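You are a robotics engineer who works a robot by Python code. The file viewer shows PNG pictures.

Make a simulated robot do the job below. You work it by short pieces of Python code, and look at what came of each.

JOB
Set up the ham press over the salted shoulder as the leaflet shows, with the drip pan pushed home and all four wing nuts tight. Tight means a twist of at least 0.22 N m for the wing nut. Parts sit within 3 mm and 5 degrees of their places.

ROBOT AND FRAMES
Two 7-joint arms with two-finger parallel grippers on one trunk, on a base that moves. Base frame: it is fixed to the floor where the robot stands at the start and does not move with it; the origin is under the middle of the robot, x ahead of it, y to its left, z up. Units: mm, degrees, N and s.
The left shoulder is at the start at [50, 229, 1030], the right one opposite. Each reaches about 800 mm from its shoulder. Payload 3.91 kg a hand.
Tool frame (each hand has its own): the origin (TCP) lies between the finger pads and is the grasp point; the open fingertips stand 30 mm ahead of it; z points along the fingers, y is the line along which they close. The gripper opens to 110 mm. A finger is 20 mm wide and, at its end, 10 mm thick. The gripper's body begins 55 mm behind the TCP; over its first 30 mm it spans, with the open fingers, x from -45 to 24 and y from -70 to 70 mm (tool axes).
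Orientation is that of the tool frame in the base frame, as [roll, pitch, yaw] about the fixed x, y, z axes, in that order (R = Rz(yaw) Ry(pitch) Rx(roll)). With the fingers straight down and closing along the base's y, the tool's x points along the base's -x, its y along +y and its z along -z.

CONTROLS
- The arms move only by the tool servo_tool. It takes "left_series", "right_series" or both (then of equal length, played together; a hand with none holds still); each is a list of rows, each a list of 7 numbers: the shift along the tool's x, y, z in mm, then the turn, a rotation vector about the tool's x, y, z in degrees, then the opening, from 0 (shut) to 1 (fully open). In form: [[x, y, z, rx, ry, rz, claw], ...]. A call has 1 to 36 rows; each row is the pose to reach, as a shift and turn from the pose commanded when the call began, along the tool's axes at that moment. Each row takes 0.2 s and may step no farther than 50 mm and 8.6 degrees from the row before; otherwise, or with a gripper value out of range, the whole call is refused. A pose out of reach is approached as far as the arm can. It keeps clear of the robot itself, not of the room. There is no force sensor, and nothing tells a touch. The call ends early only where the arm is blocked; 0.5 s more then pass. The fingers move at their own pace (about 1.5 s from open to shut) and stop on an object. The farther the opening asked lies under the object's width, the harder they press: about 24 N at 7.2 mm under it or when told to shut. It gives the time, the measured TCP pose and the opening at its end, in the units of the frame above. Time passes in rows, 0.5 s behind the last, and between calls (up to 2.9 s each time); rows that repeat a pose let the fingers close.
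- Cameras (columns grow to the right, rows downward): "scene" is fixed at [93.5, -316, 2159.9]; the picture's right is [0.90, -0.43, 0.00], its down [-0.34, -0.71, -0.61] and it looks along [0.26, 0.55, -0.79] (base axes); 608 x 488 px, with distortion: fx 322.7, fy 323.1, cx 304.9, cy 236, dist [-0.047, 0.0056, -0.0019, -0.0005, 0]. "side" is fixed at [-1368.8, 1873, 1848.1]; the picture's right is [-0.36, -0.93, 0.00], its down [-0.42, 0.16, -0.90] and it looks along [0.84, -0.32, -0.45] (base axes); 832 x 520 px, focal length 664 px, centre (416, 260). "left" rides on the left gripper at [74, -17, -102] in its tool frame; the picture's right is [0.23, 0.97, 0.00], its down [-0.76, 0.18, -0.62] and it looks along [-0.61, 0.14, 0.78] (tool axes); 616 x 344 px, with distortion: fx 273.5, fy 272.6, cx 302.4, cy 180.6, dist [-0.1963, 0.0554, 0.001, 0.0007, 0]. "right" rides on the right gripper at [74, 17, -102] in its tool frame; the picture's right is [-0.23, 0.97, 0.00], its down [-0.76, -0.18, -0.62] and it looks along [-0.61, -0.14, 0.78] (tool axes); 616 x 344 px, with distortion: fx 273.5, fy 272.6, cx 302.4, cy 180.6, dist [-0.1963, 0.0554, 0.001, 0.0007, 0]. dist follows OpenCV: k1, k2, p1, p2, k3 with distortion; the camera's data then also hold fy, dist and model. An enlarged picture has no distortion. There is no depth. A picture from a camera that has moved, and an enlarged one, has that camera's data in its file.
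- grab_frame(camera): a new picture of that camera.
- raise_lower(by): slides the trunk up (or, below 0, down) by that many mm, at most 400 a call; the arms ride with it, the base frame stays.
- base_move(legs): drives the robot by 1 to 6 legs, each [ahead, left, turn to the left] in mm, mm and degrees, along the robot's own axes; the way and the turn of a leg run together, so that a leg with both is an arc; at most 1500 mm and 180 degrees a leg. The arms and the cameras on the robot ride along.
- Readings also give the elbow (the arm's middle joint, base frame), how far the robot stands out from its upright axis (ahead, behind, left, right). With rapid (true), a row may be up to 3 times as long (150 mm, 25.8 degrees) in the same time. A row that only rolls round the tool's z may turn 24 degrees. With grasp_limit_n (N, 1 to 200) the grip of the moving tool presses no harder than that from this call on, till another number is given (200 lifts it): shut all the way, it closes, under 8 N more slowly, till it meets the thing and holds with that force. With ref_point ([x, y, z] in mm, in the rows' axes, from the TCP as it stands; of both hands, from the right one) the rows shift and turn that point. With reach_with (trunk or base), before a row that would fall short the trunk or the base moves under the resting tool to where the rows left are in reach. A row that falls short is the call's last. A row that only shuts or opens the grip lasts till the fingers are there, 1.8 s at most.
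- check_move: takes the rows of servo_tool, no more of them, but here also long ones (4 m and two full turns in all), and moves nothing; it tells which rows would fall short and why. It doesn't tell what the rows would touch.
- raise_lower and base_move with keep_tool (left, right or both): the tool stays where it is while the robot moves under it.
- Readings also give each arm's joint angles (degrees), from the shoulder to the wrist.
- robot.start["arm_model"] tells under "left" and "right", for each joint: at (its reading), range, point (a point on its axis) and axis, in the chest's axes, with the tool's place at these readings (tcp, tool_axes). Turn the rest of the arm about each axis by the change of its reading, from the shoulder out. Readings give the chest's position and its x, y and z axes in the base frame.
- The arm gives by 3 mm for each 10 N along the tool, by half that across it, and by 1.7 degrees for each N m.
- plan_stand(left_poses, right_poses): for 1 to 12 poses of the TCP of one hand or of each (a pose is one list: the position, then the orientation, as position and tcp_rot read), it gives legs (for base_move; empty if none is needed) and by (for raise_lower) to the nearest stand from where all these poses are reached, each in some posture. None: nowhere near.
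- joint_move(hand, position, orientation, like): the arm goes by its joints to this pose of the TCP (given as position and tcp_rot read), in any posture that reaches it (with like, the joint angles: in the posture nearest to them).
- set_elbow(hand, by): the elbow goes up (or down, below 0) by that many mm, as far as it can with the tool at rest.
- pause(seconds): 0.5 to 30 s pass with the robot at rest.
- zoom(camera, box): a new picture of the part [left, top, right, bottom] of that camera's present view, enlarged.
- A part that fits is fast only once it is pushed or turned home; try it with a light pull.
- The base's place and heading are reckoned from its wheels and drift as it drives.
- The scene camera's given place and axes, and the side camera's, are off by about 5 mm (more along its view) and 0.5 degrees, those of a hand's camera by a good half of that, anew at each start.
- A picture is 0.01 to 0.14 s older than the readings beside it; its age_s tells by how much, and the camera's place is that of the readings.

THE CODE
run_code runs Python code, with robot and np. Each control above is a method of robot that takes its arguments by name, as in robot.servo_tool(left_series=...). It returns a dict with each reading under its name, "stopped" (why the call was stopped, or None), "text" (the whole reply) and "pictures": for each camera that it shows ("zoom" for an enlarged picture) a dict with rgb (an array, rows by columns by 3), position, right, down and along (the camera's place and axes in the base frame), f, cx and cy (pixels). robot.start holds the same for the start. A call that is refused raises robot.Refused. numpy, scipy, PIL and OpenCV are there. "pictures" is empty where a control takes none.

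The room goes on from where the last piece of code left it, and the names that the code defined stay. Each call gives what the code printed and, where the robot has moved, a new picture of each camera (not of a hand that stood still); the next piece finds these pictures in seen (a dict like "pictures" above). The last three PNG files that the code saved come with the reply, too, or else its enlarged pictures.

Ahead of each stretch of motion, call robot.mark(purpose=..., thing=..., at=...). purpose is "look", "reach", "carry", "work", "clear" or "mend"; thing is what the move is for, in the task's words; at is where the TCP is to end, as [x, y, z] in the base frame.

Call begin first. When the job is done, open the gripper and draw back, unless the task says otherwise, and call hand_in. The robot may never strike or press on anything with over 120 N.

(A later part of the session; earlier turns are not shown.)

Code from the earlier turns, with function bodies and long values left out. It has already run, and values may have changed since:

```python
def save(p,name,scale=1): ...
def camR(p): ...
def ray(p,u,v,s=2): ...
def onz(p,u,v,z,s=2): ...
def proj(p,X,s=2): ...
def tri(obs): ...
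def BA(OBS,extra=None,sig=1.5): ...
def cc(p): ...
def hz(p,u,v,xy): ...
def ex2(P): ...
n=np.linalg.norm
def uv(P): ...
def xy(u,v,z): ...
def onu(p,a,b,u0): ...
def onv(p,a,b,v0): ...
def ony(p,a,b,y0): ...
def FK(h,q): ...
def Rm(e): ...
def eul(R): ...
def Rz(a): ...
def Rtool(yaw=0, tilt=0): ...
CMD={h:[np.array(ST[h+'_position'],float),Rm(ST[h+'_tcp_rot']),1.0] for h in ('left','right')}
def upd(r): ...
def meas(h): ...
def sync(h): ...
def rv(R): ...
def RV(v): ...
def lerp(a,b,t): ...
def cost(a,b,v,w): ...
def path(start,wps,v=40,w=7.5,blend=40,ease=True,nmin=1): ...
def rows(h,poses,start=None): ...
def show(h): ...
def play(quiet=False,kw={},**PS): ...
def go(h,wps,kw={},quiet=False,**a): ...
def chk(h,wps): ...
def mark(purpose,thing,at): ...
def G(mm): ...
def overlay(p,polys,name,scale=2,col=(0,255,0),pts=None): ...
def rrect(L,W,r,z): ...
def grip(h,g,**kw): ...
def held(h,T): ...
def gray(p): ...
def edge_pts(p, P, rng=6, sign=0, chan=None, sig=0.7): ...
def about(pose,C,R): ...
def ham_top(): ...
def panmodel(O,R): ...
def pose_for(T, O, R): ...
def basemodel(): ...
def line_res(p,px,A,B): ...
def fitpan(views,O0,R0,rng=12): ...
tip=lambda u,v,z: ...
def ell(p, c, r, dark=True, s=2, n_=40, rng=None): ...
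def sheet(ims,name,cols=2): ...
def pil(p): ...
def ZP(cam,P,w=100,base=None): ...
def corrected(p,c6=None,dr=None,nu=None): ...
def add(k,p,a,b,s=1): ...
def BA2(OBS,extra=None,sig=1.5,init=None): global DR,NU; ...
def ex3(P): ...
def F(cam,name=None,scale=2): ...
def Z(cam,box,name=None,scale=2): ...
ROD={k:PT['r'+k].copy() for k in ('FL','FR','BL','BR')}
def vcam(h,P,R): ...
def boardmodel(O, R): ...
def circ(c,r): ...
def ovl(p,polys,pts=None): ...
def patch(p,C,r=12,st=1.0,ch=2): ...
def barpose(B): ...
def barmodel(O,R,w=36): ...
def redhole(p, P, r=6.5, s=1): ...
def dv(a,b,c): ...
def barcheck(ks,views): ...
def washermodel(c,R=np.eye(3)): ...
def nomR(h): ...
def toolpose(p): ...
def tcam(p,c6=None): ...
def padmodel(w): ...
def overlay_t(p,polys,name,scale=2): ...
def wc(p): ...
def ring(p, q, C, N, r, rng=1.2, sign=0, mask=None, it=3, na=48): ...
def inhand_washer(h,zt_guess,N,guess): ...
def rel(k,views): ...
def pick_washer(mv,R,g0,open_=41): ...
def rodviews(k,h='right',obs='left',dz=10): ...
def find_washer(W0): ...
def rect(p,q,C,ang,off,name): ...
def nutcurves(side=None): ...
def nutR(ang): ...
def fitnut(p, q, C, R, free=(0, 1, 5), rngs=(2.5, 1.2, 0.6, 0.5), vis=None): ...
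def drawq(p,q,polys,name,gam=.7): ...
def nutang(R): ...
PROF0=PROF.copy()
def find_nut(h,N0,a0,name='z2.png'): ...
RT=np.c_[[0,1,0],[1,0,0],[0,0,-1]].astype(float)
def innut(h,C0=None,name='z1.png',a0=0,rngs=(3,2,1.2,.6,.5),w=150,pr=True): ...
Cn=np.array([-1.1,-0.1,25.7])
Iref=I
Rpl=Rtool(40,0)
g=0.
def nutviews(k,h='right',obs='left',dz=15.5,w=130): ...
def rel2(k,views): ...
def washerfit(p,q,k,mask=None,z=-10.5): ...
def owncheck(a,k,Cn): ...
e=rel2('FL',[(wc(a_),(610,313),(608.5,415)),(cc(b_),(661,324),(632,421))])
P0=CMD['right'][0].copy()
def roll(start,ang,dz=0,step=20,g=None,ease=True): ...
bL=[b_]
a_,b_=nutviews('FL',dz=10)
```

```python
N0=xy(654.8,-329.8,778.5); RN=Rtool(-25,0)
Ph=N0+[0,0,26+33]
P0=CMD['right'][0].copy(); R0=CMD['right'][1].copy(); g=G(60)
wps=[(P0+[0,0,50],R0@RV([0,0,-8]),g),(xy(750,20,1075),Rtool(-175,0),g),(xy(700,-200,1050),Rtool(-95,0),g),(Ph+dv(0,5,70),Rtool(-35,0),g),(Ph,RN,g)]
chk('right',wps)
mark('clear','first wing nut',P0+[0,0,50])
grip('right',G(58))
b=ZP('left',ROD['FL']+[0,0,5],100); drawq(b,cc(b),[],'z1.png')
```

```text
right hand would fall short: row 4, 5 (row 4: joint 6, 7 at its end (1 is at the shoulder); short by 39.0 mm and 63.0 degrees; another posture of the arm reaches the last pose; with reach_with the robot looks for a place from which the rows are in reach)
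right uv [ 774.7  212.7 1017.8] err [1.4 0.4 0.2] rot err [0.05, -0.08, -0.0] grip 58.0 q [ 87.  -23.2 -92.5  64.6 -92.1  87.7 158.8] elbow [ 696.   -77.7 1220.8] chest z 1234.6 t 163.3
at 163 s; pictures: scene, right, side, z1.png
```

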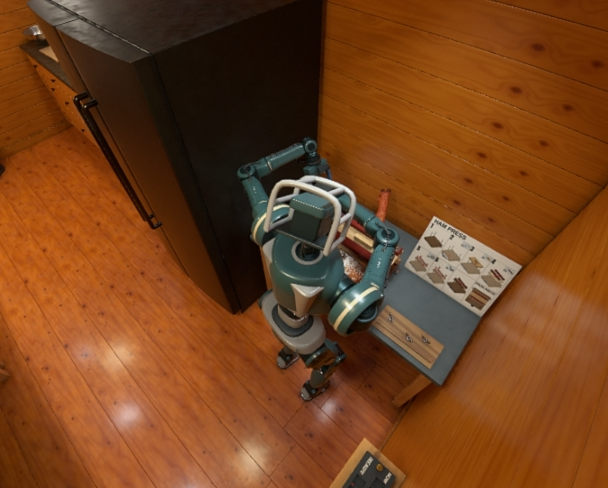

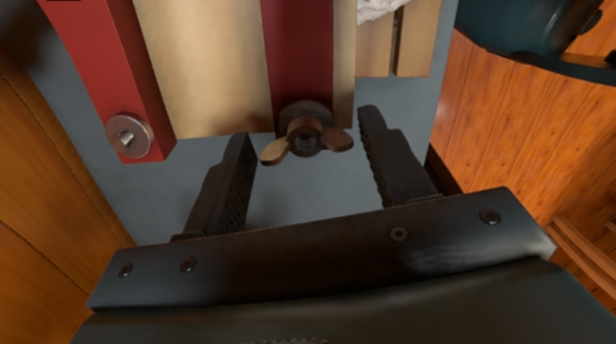

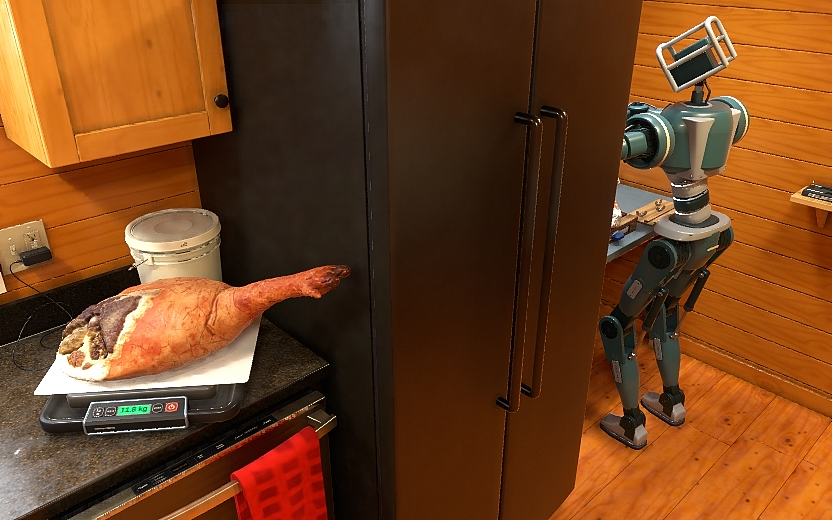

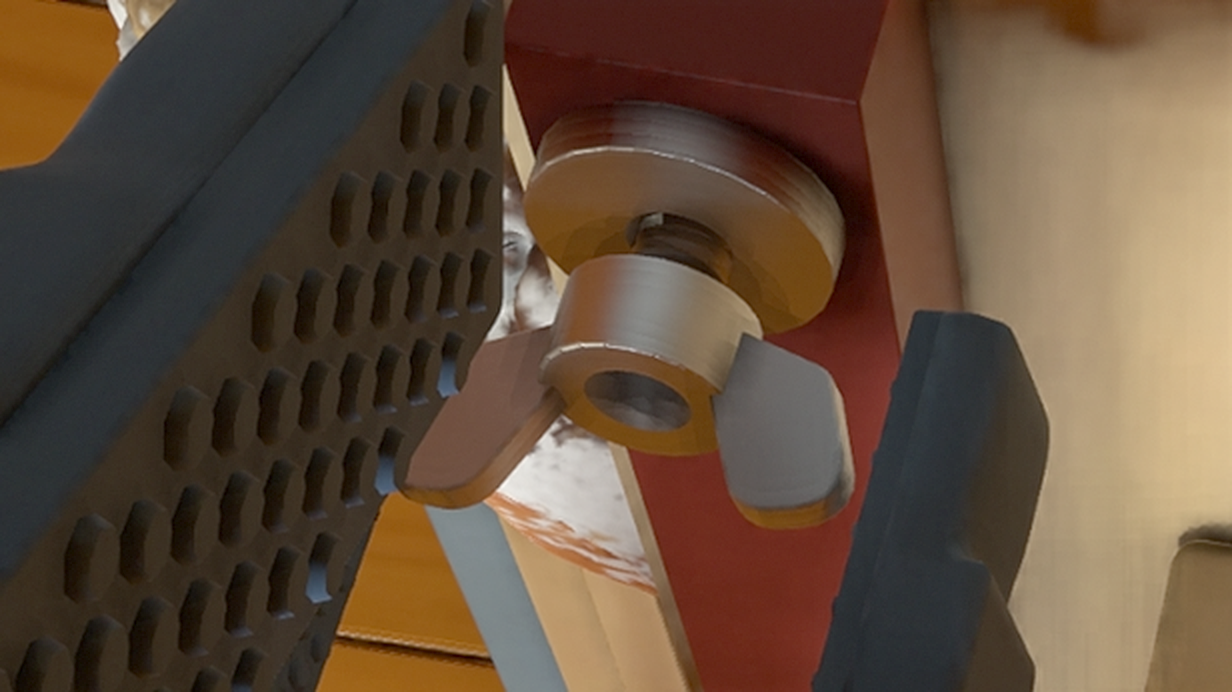

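```python
def rows(h,poses,start=None):
    P0,R0,_=start or CMD[h]; out=[]; prev=np.zeros(3)
    for P,R,g in poses:
        w=rv(R0.T@R); a=n(w)
        if a>1e-6:
            w=min([w+k*360*w/a for k in (-1,0,1)],key=lambda x:n(x-prev))
        prev=w; out.append([float(x) for x in list(R0.T@(P-P0))+list(w)+[np.clip(g,0,1)]])
    return out
r=chk('right',wps)
ps=path(CMD['right'],wps,v=42,w=8.3,blend=40); print(len(ps))
r=robot.check_move(right_series=rows('right',ps[:36])); print(r['text'])
```

```text
every row is in reach
31
every row is in reach
at 163 s; pictures: scene, side
```

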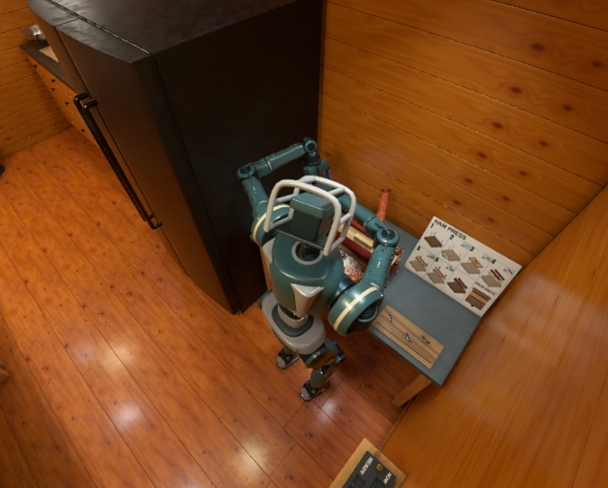

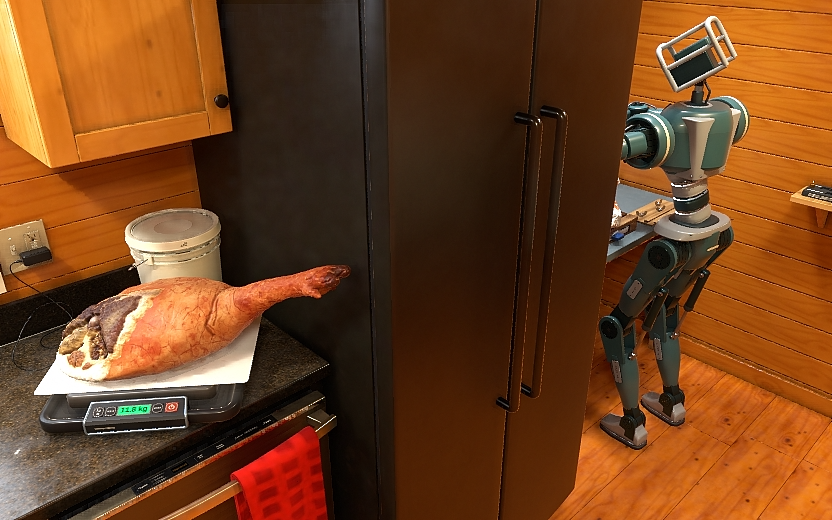

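```python
mark('reach','second wing nut',Ph)
play(right=ps)
dN,aN,dN2=find_nut('right',N0,65)
```

```text
right uv [ 655.  -330.   835.8] err [ 0.2 -0.2 -1.7] rot err [0.11, 0.09, -0.1] grip 60.3 q [  61.3   73.5 -100.5  113.6 -115.3   59.5 -116.2] elbow [ 446.3 -477.2 1186.8] chest z 1240.2 t 170.0
nut [ 656.1 -332.5  778.5] 65.2 0.089 from TCP [  0.7  -1.3 -58. ] | 6dof [  0.5  -1.1 -56.5] 64.7 [-2.3  2.1 57.2] 0.036
at 170 s; pictures: scene, right, side, z2.png
```

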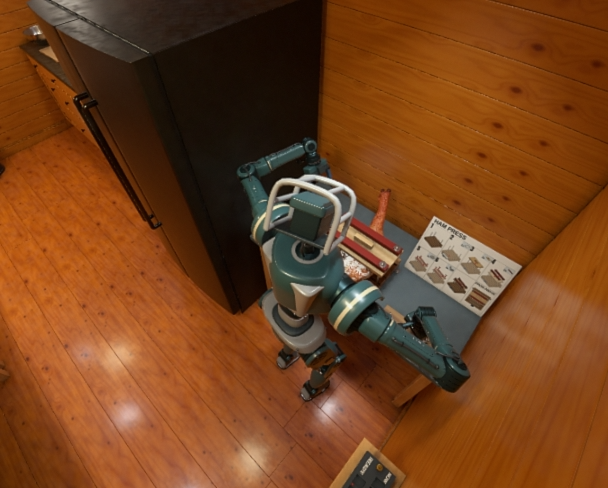

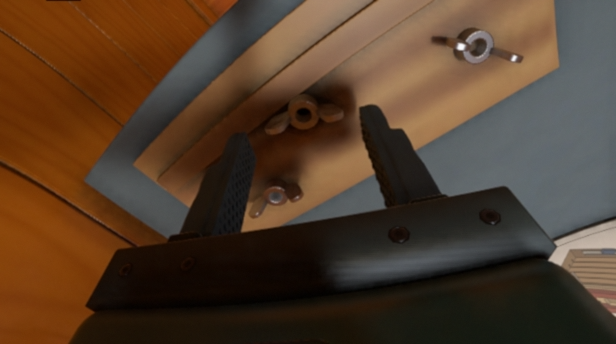

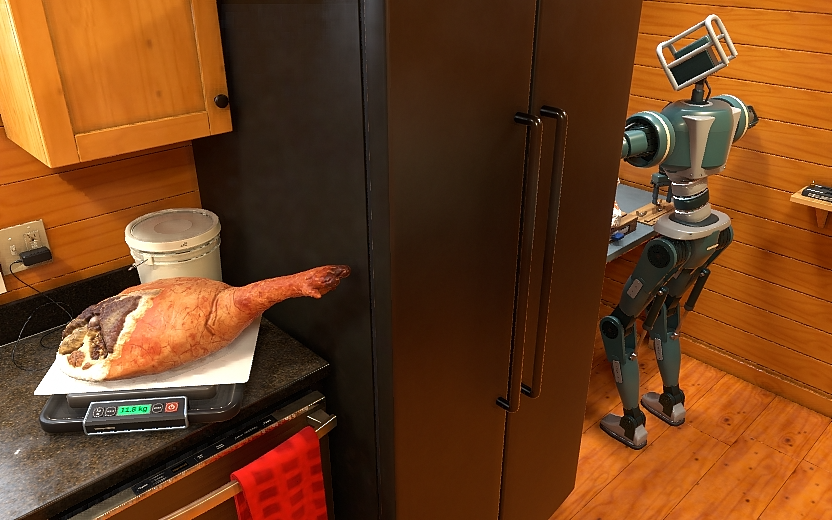

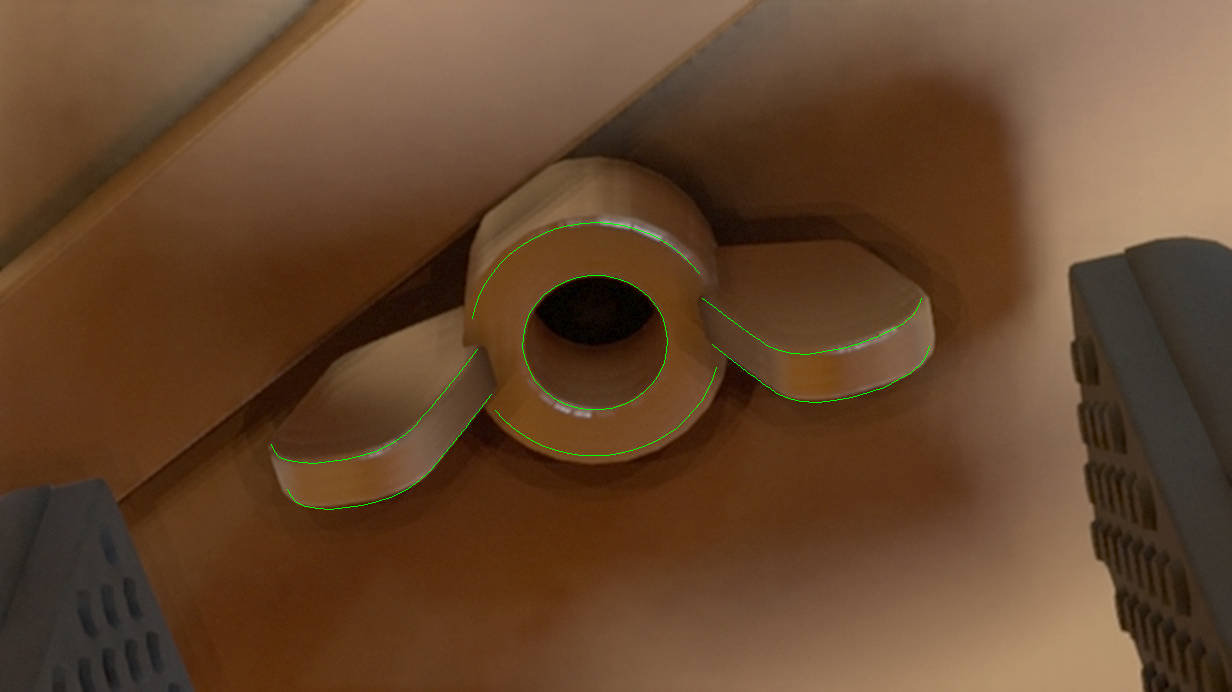

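```python
mv=(dN+dN2)/2+[0,0,28.3]
RN=Rtool(aN-90,0)
go('right',[(CMD['right'][0]+mv,RN,G(57))],v=18)
I=innut('right',[0,0,28])
```

```text
right uv [ 656.8 -329.1  807.4] err [ 1.4  1.9 -1.1] rot err [0.11, 0.09, -0.25] grip 57.3 q [  63.    70.5 -106.2  109.7 -116.4   55.2 -115. ] elbow [ 458.6 -474.6 1176.5] chest z 1233.5 t 171.2
right nut in tool: 4dof [1.15, -1.17, 27.94] yaw -0.3 res 0.084 | 6dof [0.99, -1.17, 27.78] [0.8, -2.9, 0.0] res 0.039
at 171 s; pictures: scene, right, side, z1.png
```

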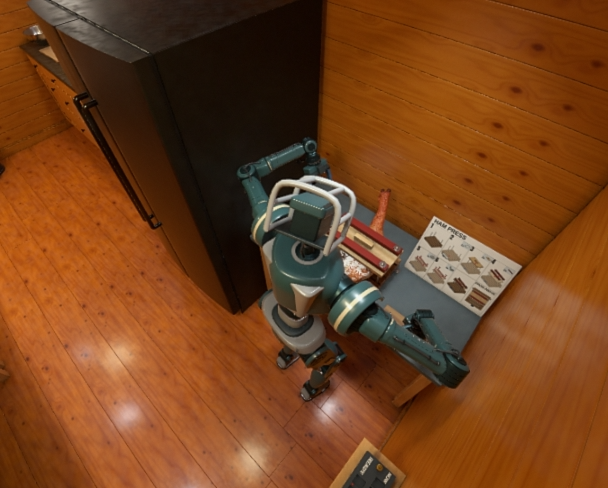

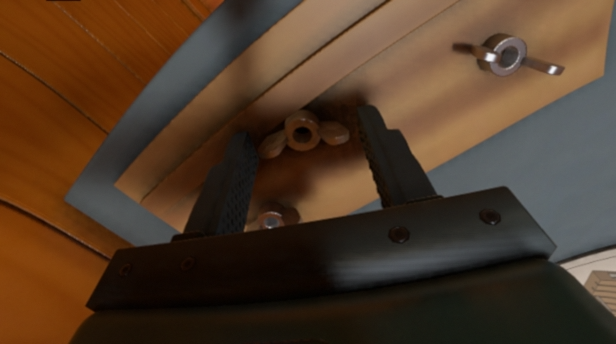

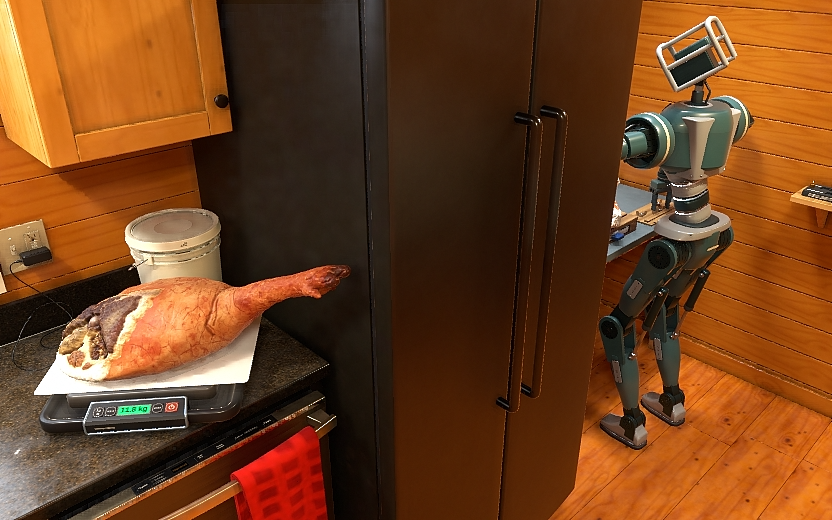

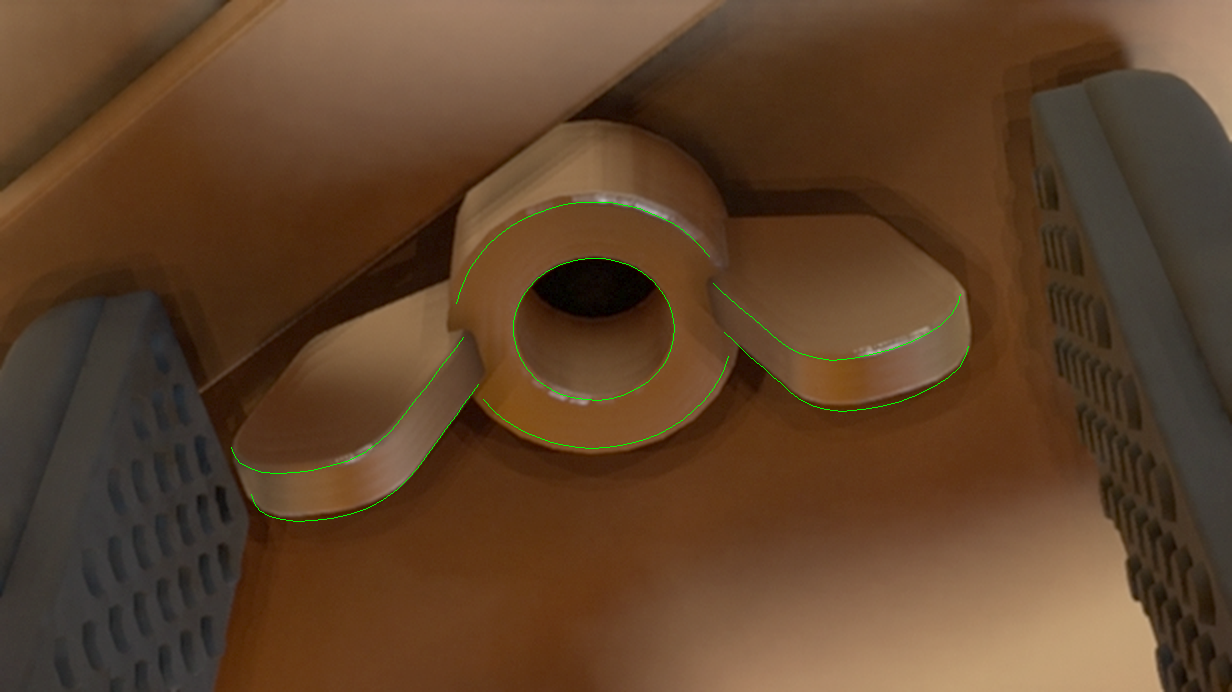

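```python
P=CMD['right'][0]+RN@np.array([1.0,-1.1,0])
play(right=[[P,RN,G(56)],[P,RN,0]])
I=innut('right',[0,0,28])
Cn=(I['C']+I['C6'])/2
Rpl=Rtool(32,0); g=0.
Ph=ROD['BR']+[0,0,15.0]-Rpl@Cn
P0=CMD['right'][0].copy()
wps=[(P0+dv(3,3,90),Rtool(-18,0),g),(xy(820,-190,1072),Rtool(20,0),g),(Ph+dv(0,0,35),Rtool(30,0),g),(Ph,Rpl,g)]
chk('right',wps)
```

```text
right uv [ 655.3 -330.1  807.6] err [ 1.2  1.5 -0.9] rot err [0.2, 0.09, -0.15] grip 47.0 q [  62.9   70.7 -106.2  110.  -116.6   55.2 -115. ] elbow [ 456.5 -473.2 1173.8] chest z 1233.5 t 172.4
right nut in tool: 4dof [0.24, 0.02, 27.16] yaw -0.9 res 0.071 | 6dof [-0.29, -0.03, 27.7] [0.8, -2.9, -0.0] res 0.030
every row is in reach
at 172 s; pictures: scene, right, side, z1.png
```

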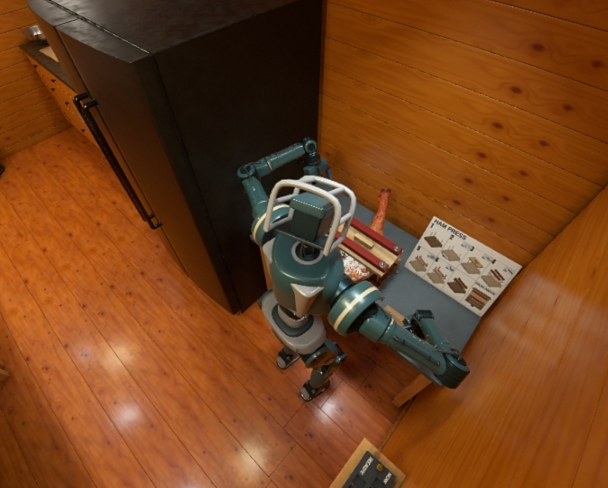

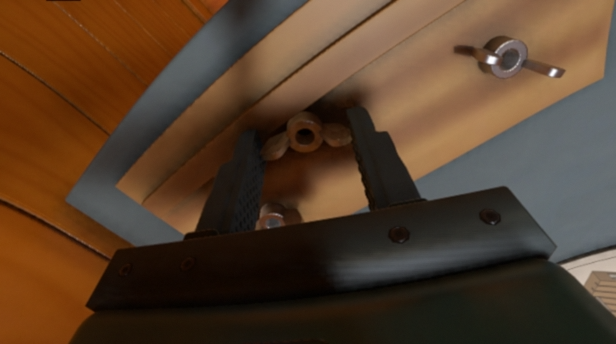

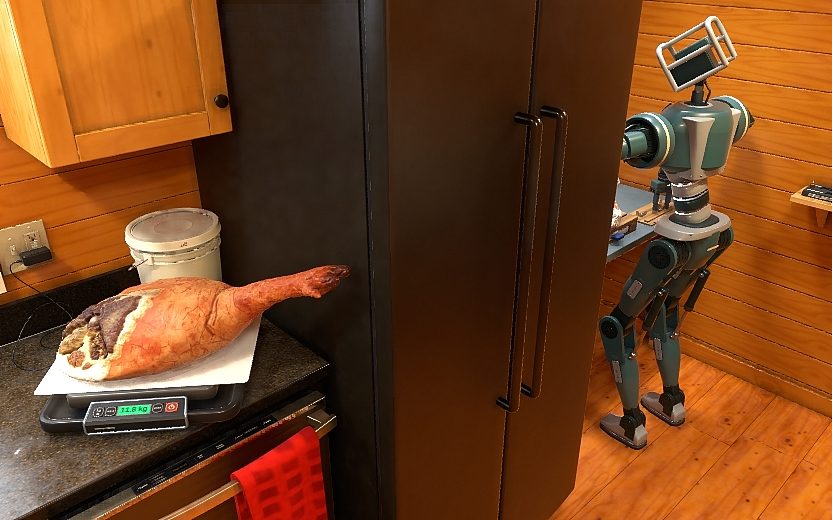

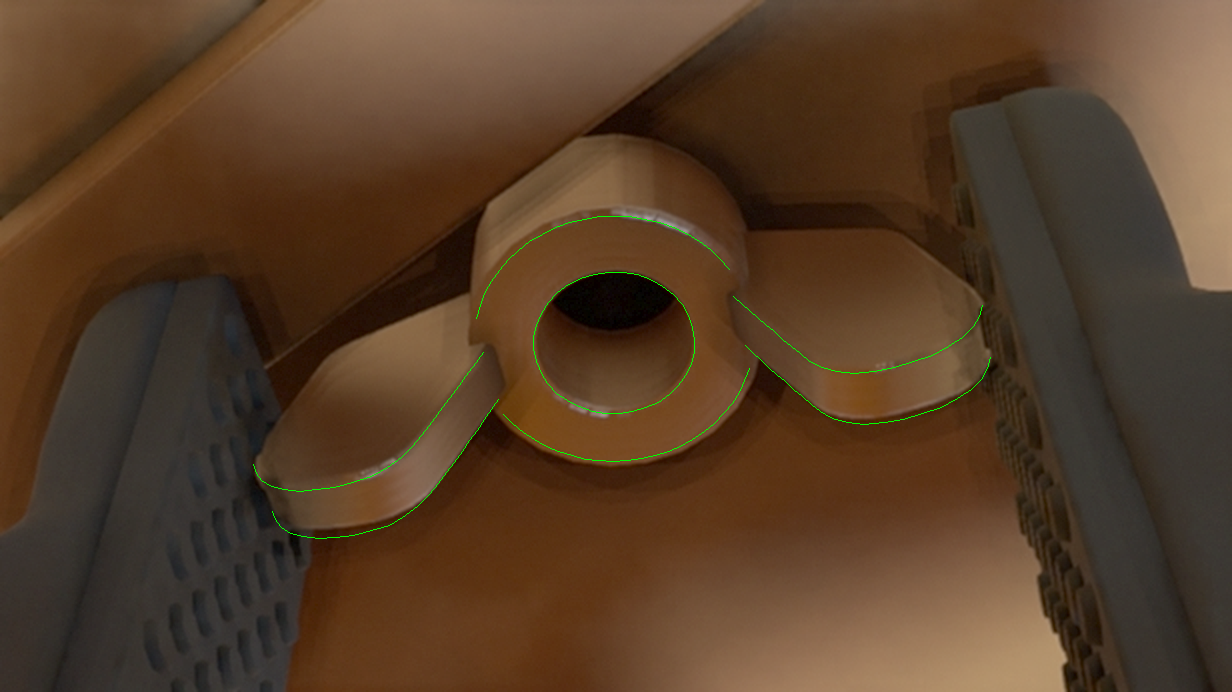

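```python
Iref2=I
mark('carry','second wing nut',Ph)
go('right',wps,v=42,w=8.2,blend=45)
for off in (0,0.6,1.2):
    PROF=PROF0*[1,.97]-[0,off]; PROF[0]=[8.6,.5]; NC=nutcurves()
    for J in (Iref,Iref2):
        C3_,R3_,res=fitnut(J['p'],J['q'],J['C6'],RT,free=range(6),rngs=(1,.6,.5,.4)); print(off,np.round(C3_,2),np.round(rv(R3_@RT.T),1),round(res,3))
a_,b_=nutviews('BR',dz=15)
owncheck(a_,'BR',Cn)
```

```text
right uv [ 887.5  -70.4 1025.2] err [ 0.5  1.3 -1.2] rot err [0.24, -0.18, 0.0] grip 47.0 q [  87.1   17.6  -89.8   78.6  -92.7   88.5 -160.1] elbow [ 685.8 -292.7 1223.8] chest z 1238.5 t 175.6
0 [-0.8 -0.  24.8] [ 0.1 -3.2 -0.2] 0.035
0 [-0.3 -0.  27.7] [ 0.8 -2.9 -0. ] 0.03
0.6 [-0.3  0.1 23.9] [-0.5 -1.9 -0.6] 0.038
0.6 [ 0.2  0.1 26.8] [ 0.  -1.8 -0.5] 0.038
1.2 [ 0.2  0.2 22.9] [-1.4 -0.8 -1.2] 0.049
1.2 [ 0.7  0.2 25.9] [-0.6 -0.5 -0.9] 0.036
washer [  1.   -1.9 -10.5] 15.64 0.143
own-camera estimate [ 1.   2.5 15.6]
at 176 s; pictures: scene, right, side, z2.png, z3.png
```

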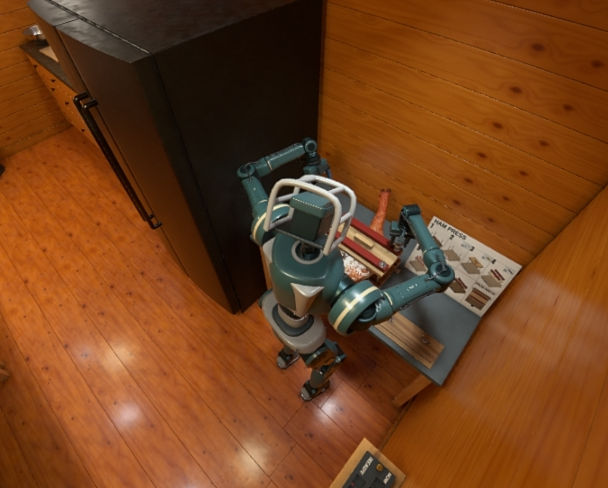

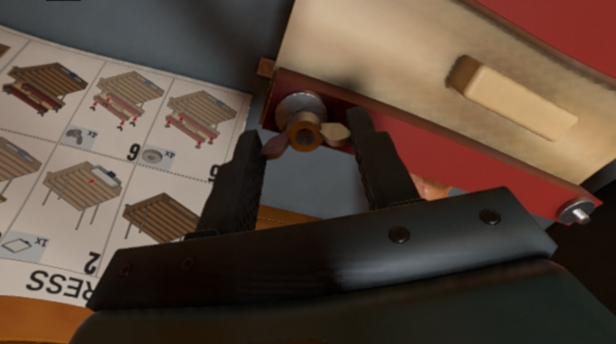

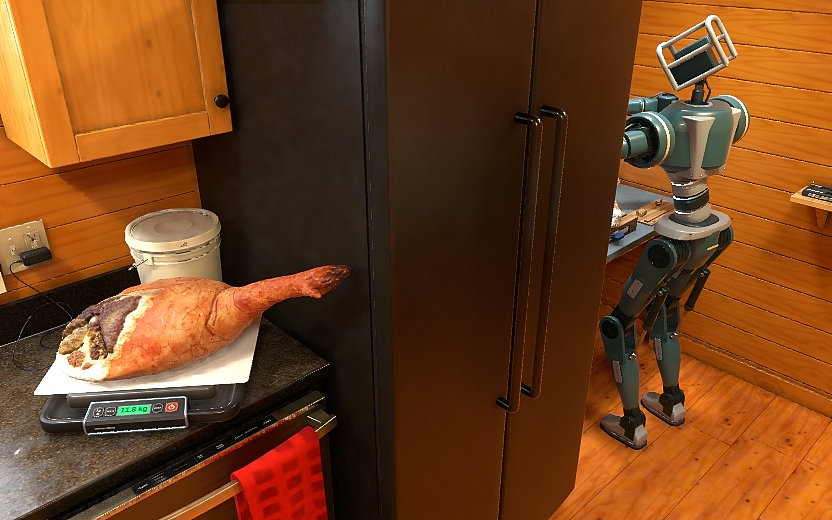

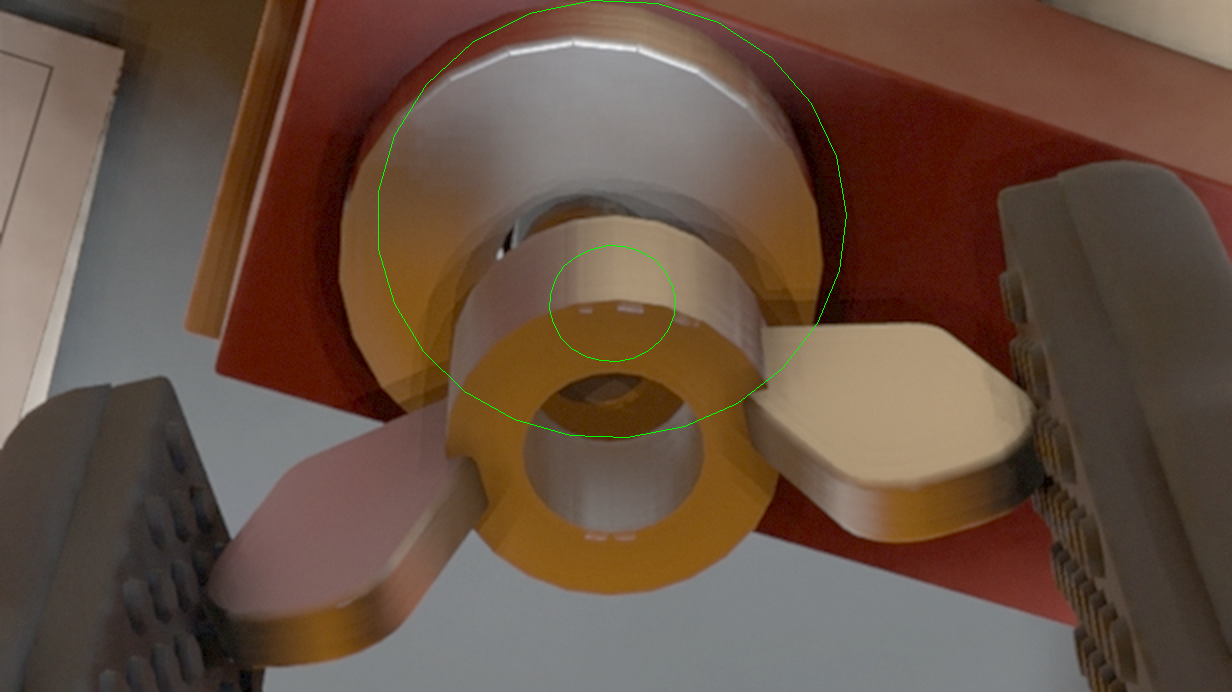

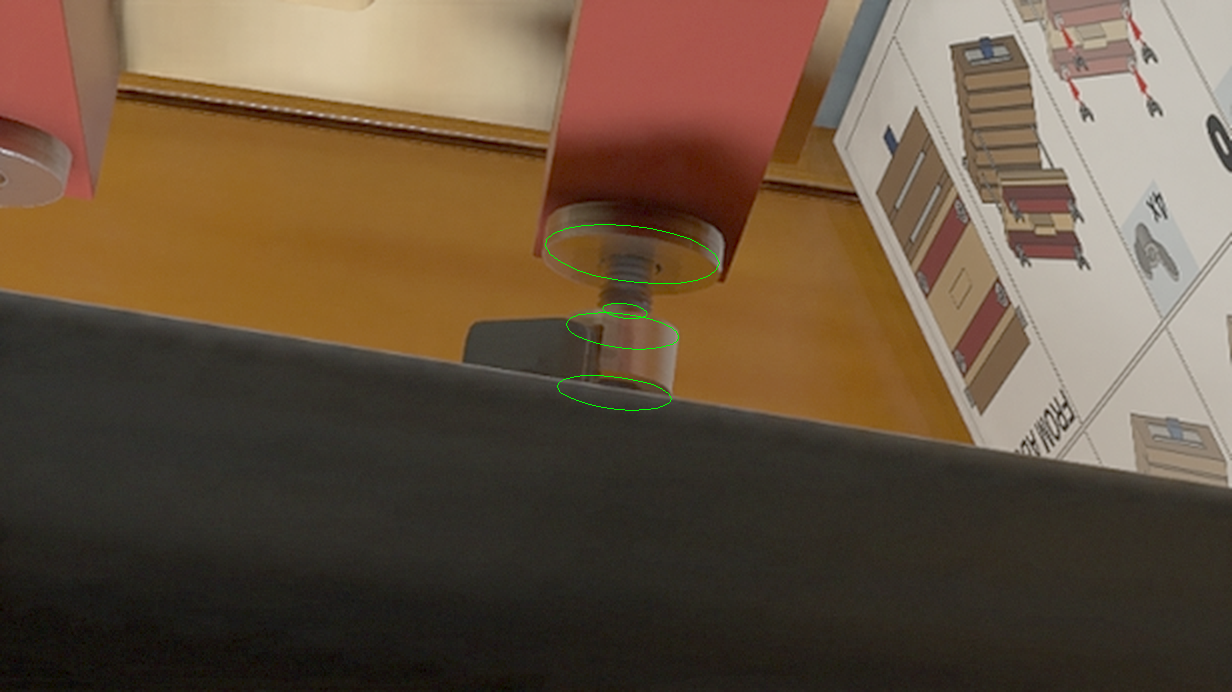

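```python
PROF=PROF0*[1,.97]-[0,.6]; PROF[0]=[8.6,.5]; NC=nutcurves()
e=rel2('BR',[(wc(a_),(596,345),(614,452)),(cc(b_),(626,317),(614,398))])
if n(e[:2])<3:
    P0=CMD['right'][0].copy()
    go('right',[(P0+dv(-e[0],-e[1],-(e[2]-12.3)),Rpl,g)],v=3,ease=False)
    a_,b_=nutviews('BR',dz=12.3)
    owncheck(a_,'BR',Cn)
```

```text
offset [-0.65, 0.7, 14.83] [0.4, 0.4]
right uv [ 887.6  -71.2 1024.7] err [-0.   1.2  0.8] rot err [0.3, -0.1, 0.0] grip 47.0 q [  87.    17.7  -89.8   78.2  -92.7   88.4 -160.4] elbow [ 685.7 -295.  1221.5] chest z 1238.5 t 176.1
washer [  1.9  -0.3 -10.5] 16.04 0.056
own-camera estimate [-0.1  0.7 13. ]
at 176 s; pictures: scene, side, z2.png, z3.png
```

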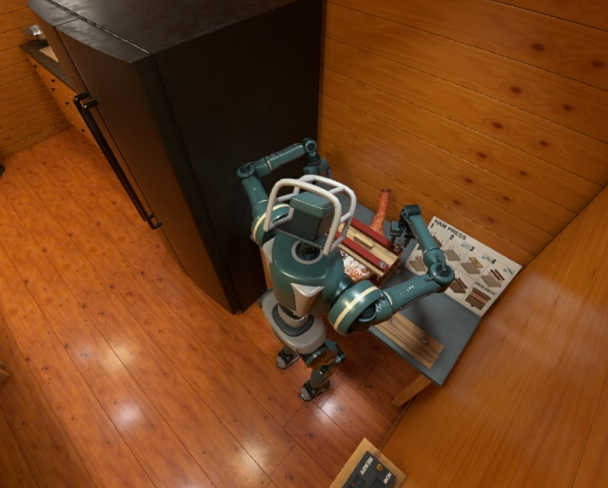

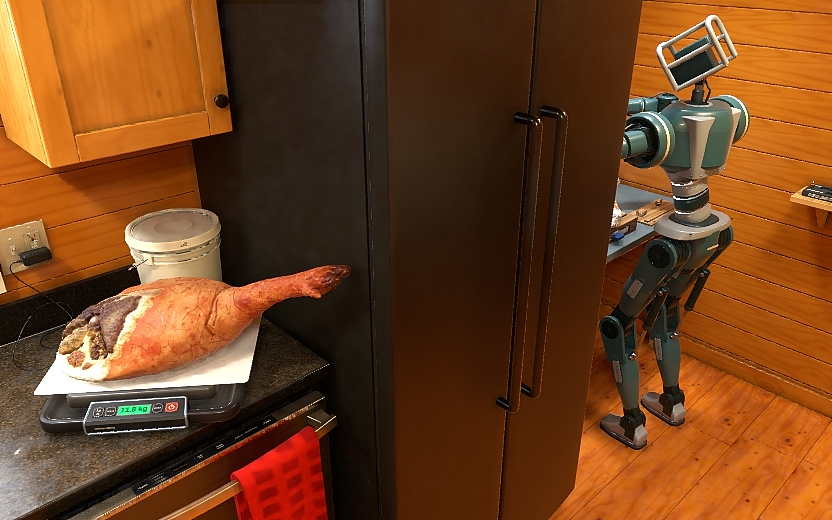

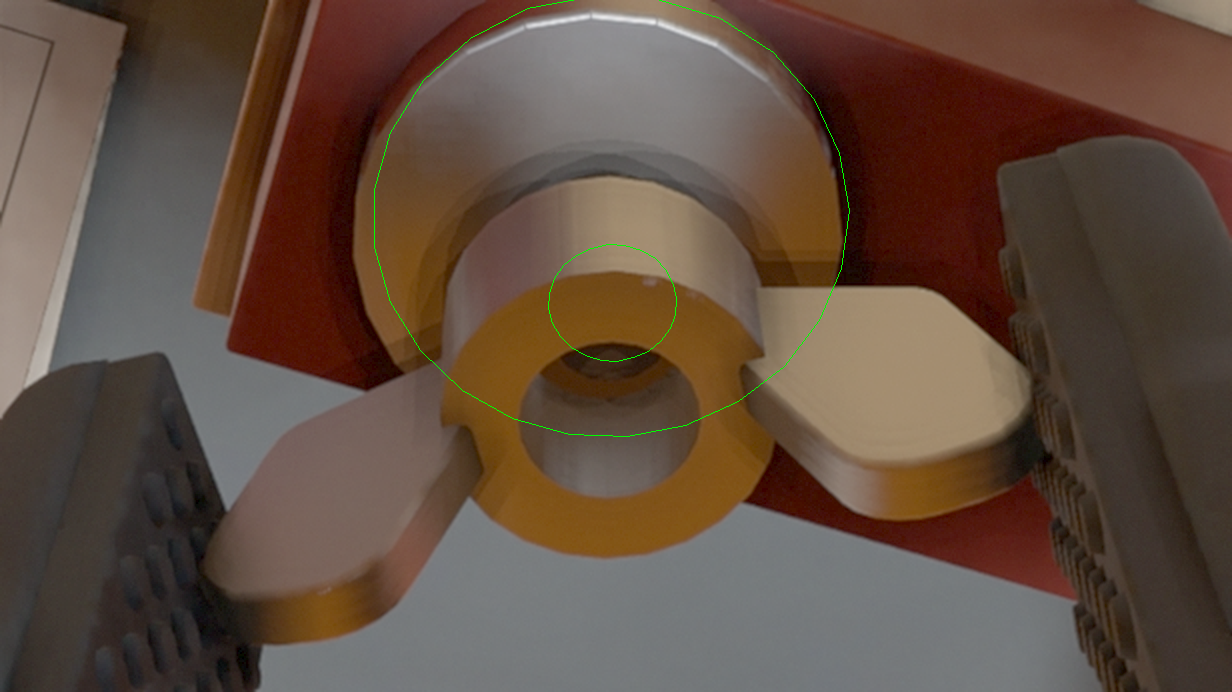

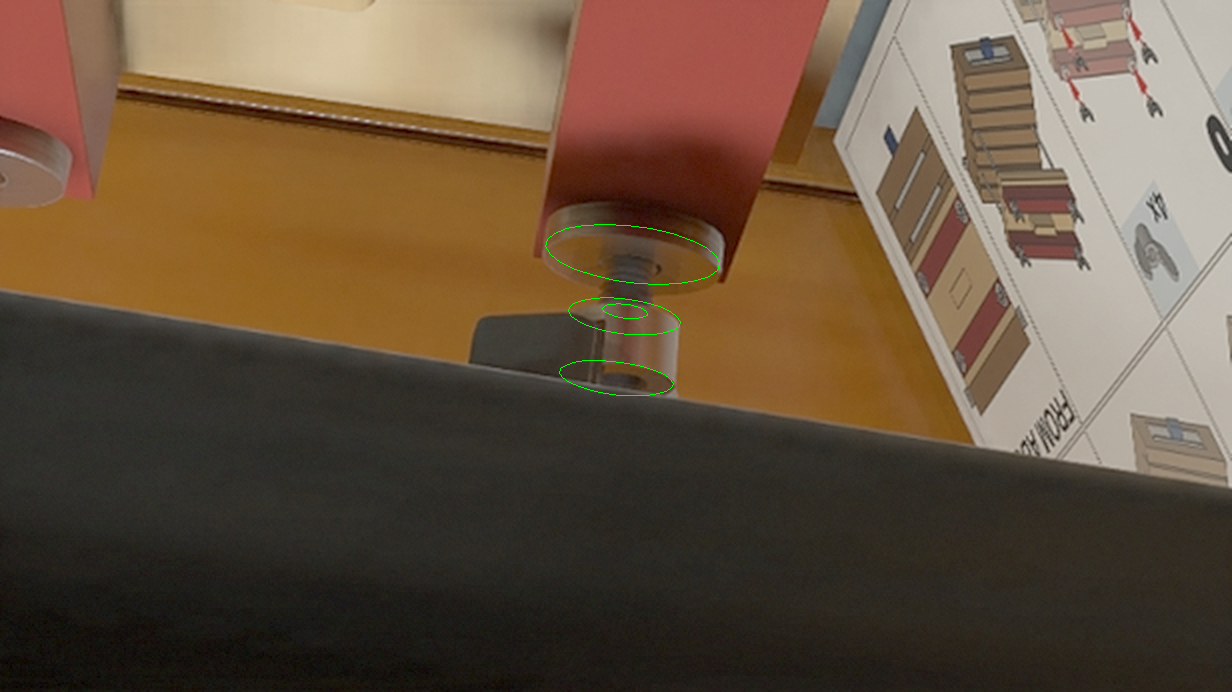

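```python
I=innut('right',Cn)
C3_,R3_,res=fitnut(I['p'],I['q'],I['C6'],I['R6'],free=range(6),rngs=(1.2,.8,.6,.5,.4)); print(np.round(C3_,2),np.round(rv(R3_@RT.T),1),round(res,3))
drawq(I['p'],I['q'],[C3_+c@R3_.T for c in NC],'z1.png')
b=ZP('left',ROD['BR']+[0,0,3],50); drawq(b,cc(b),[],'z3.png',.6)
drawq(Iref2['p'],Iref2['q'],[],'z2.png')
```

```text
right nut in tool: 4dof [0.57, 0.09, 26.96] yaw -0.1 res 0.101 | 6dof [0.43, -0.02, 27.62] [0.4, 2.3, -0.2] res 0.044
[ 0.5 -0.  27.5] [ 0.3  2.4 -0.2] 0.043
at 176 s; pictures: z1.png, z3.png, z2.png
```

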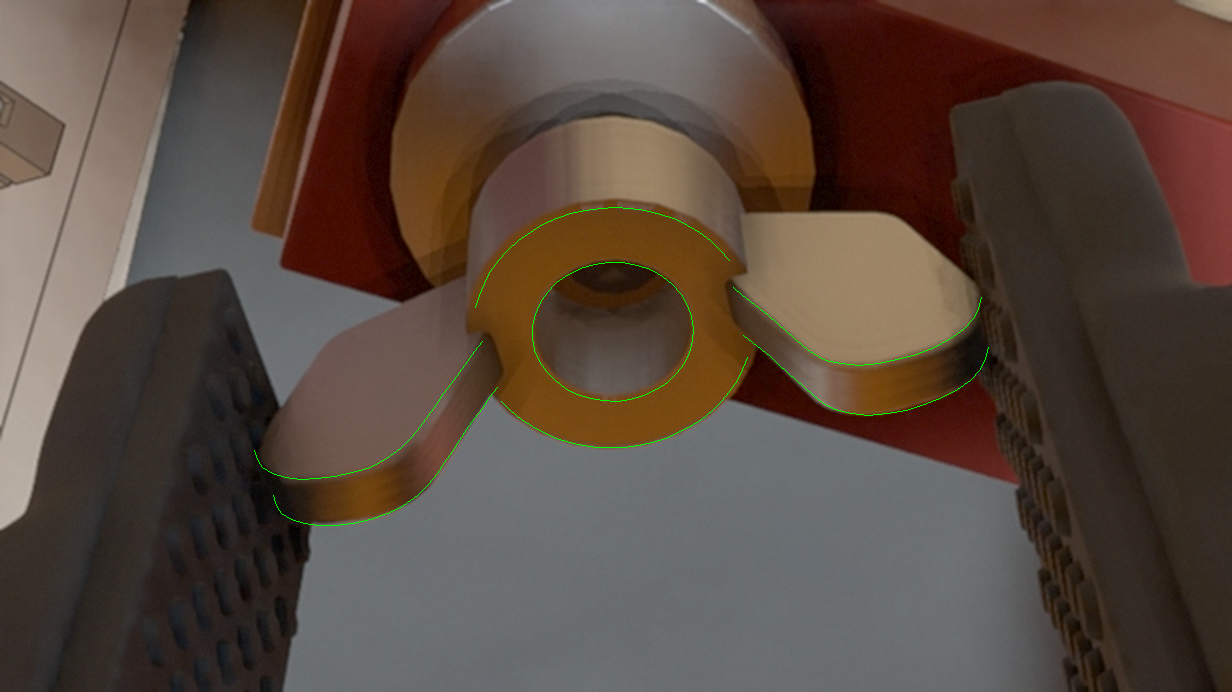

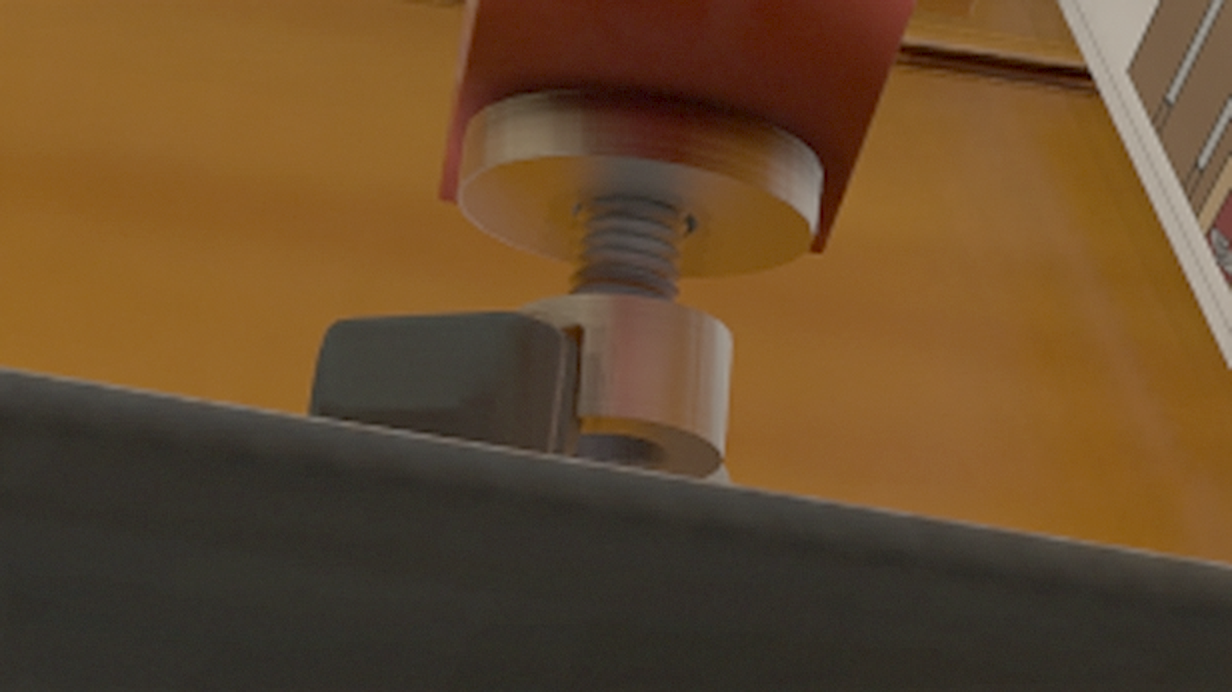

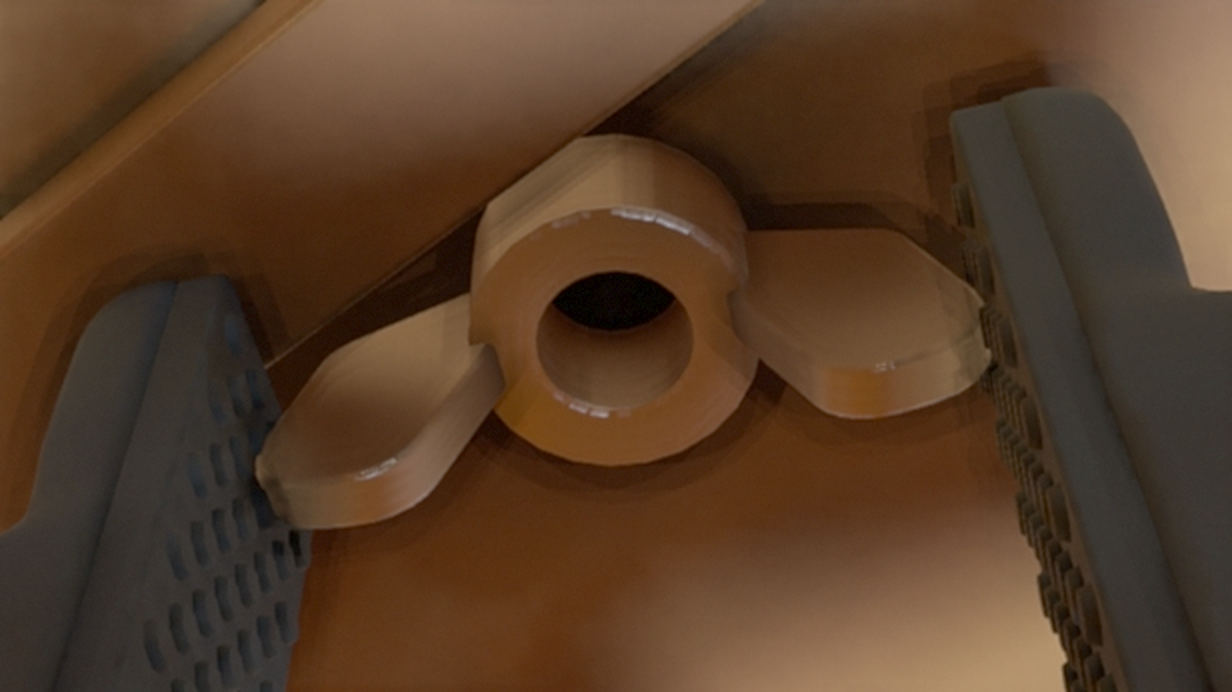

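```python
P0=CMD['right'][0].copy()
go('right',[(P0+Rpl@np.array([1.5,0,1.3]),Rpl,g)],v=2,ease=False)
I=innut('right',Cn)
b=ZP('left',ROD['BR']+[0,0,3],50); drawq(b,cc(b),[],'z3.png',.6)
```

```text
right uv [ 887.2  -73.3 1023. ] err [ 0.9 -0.2  0.4] rot err [0.52, -0.13, -0.1] grip 47.0 q [  86.8   17.9  -89.9   78.6  -92.8   88.2 -160.3] elbow [ 685.3 -299.7 1223.5] chest z 1238.5 t 176.5
right nut in tool: 4dof [0.25, 0.07, 27.48] yaw -0.4 res 0.069 | 6dof [0.2, 0.1, 27.45] [-0.4, -0.9, -0.4] res 0.041
at 177 s; pictures: scene, side, z1.png, z3.png
```

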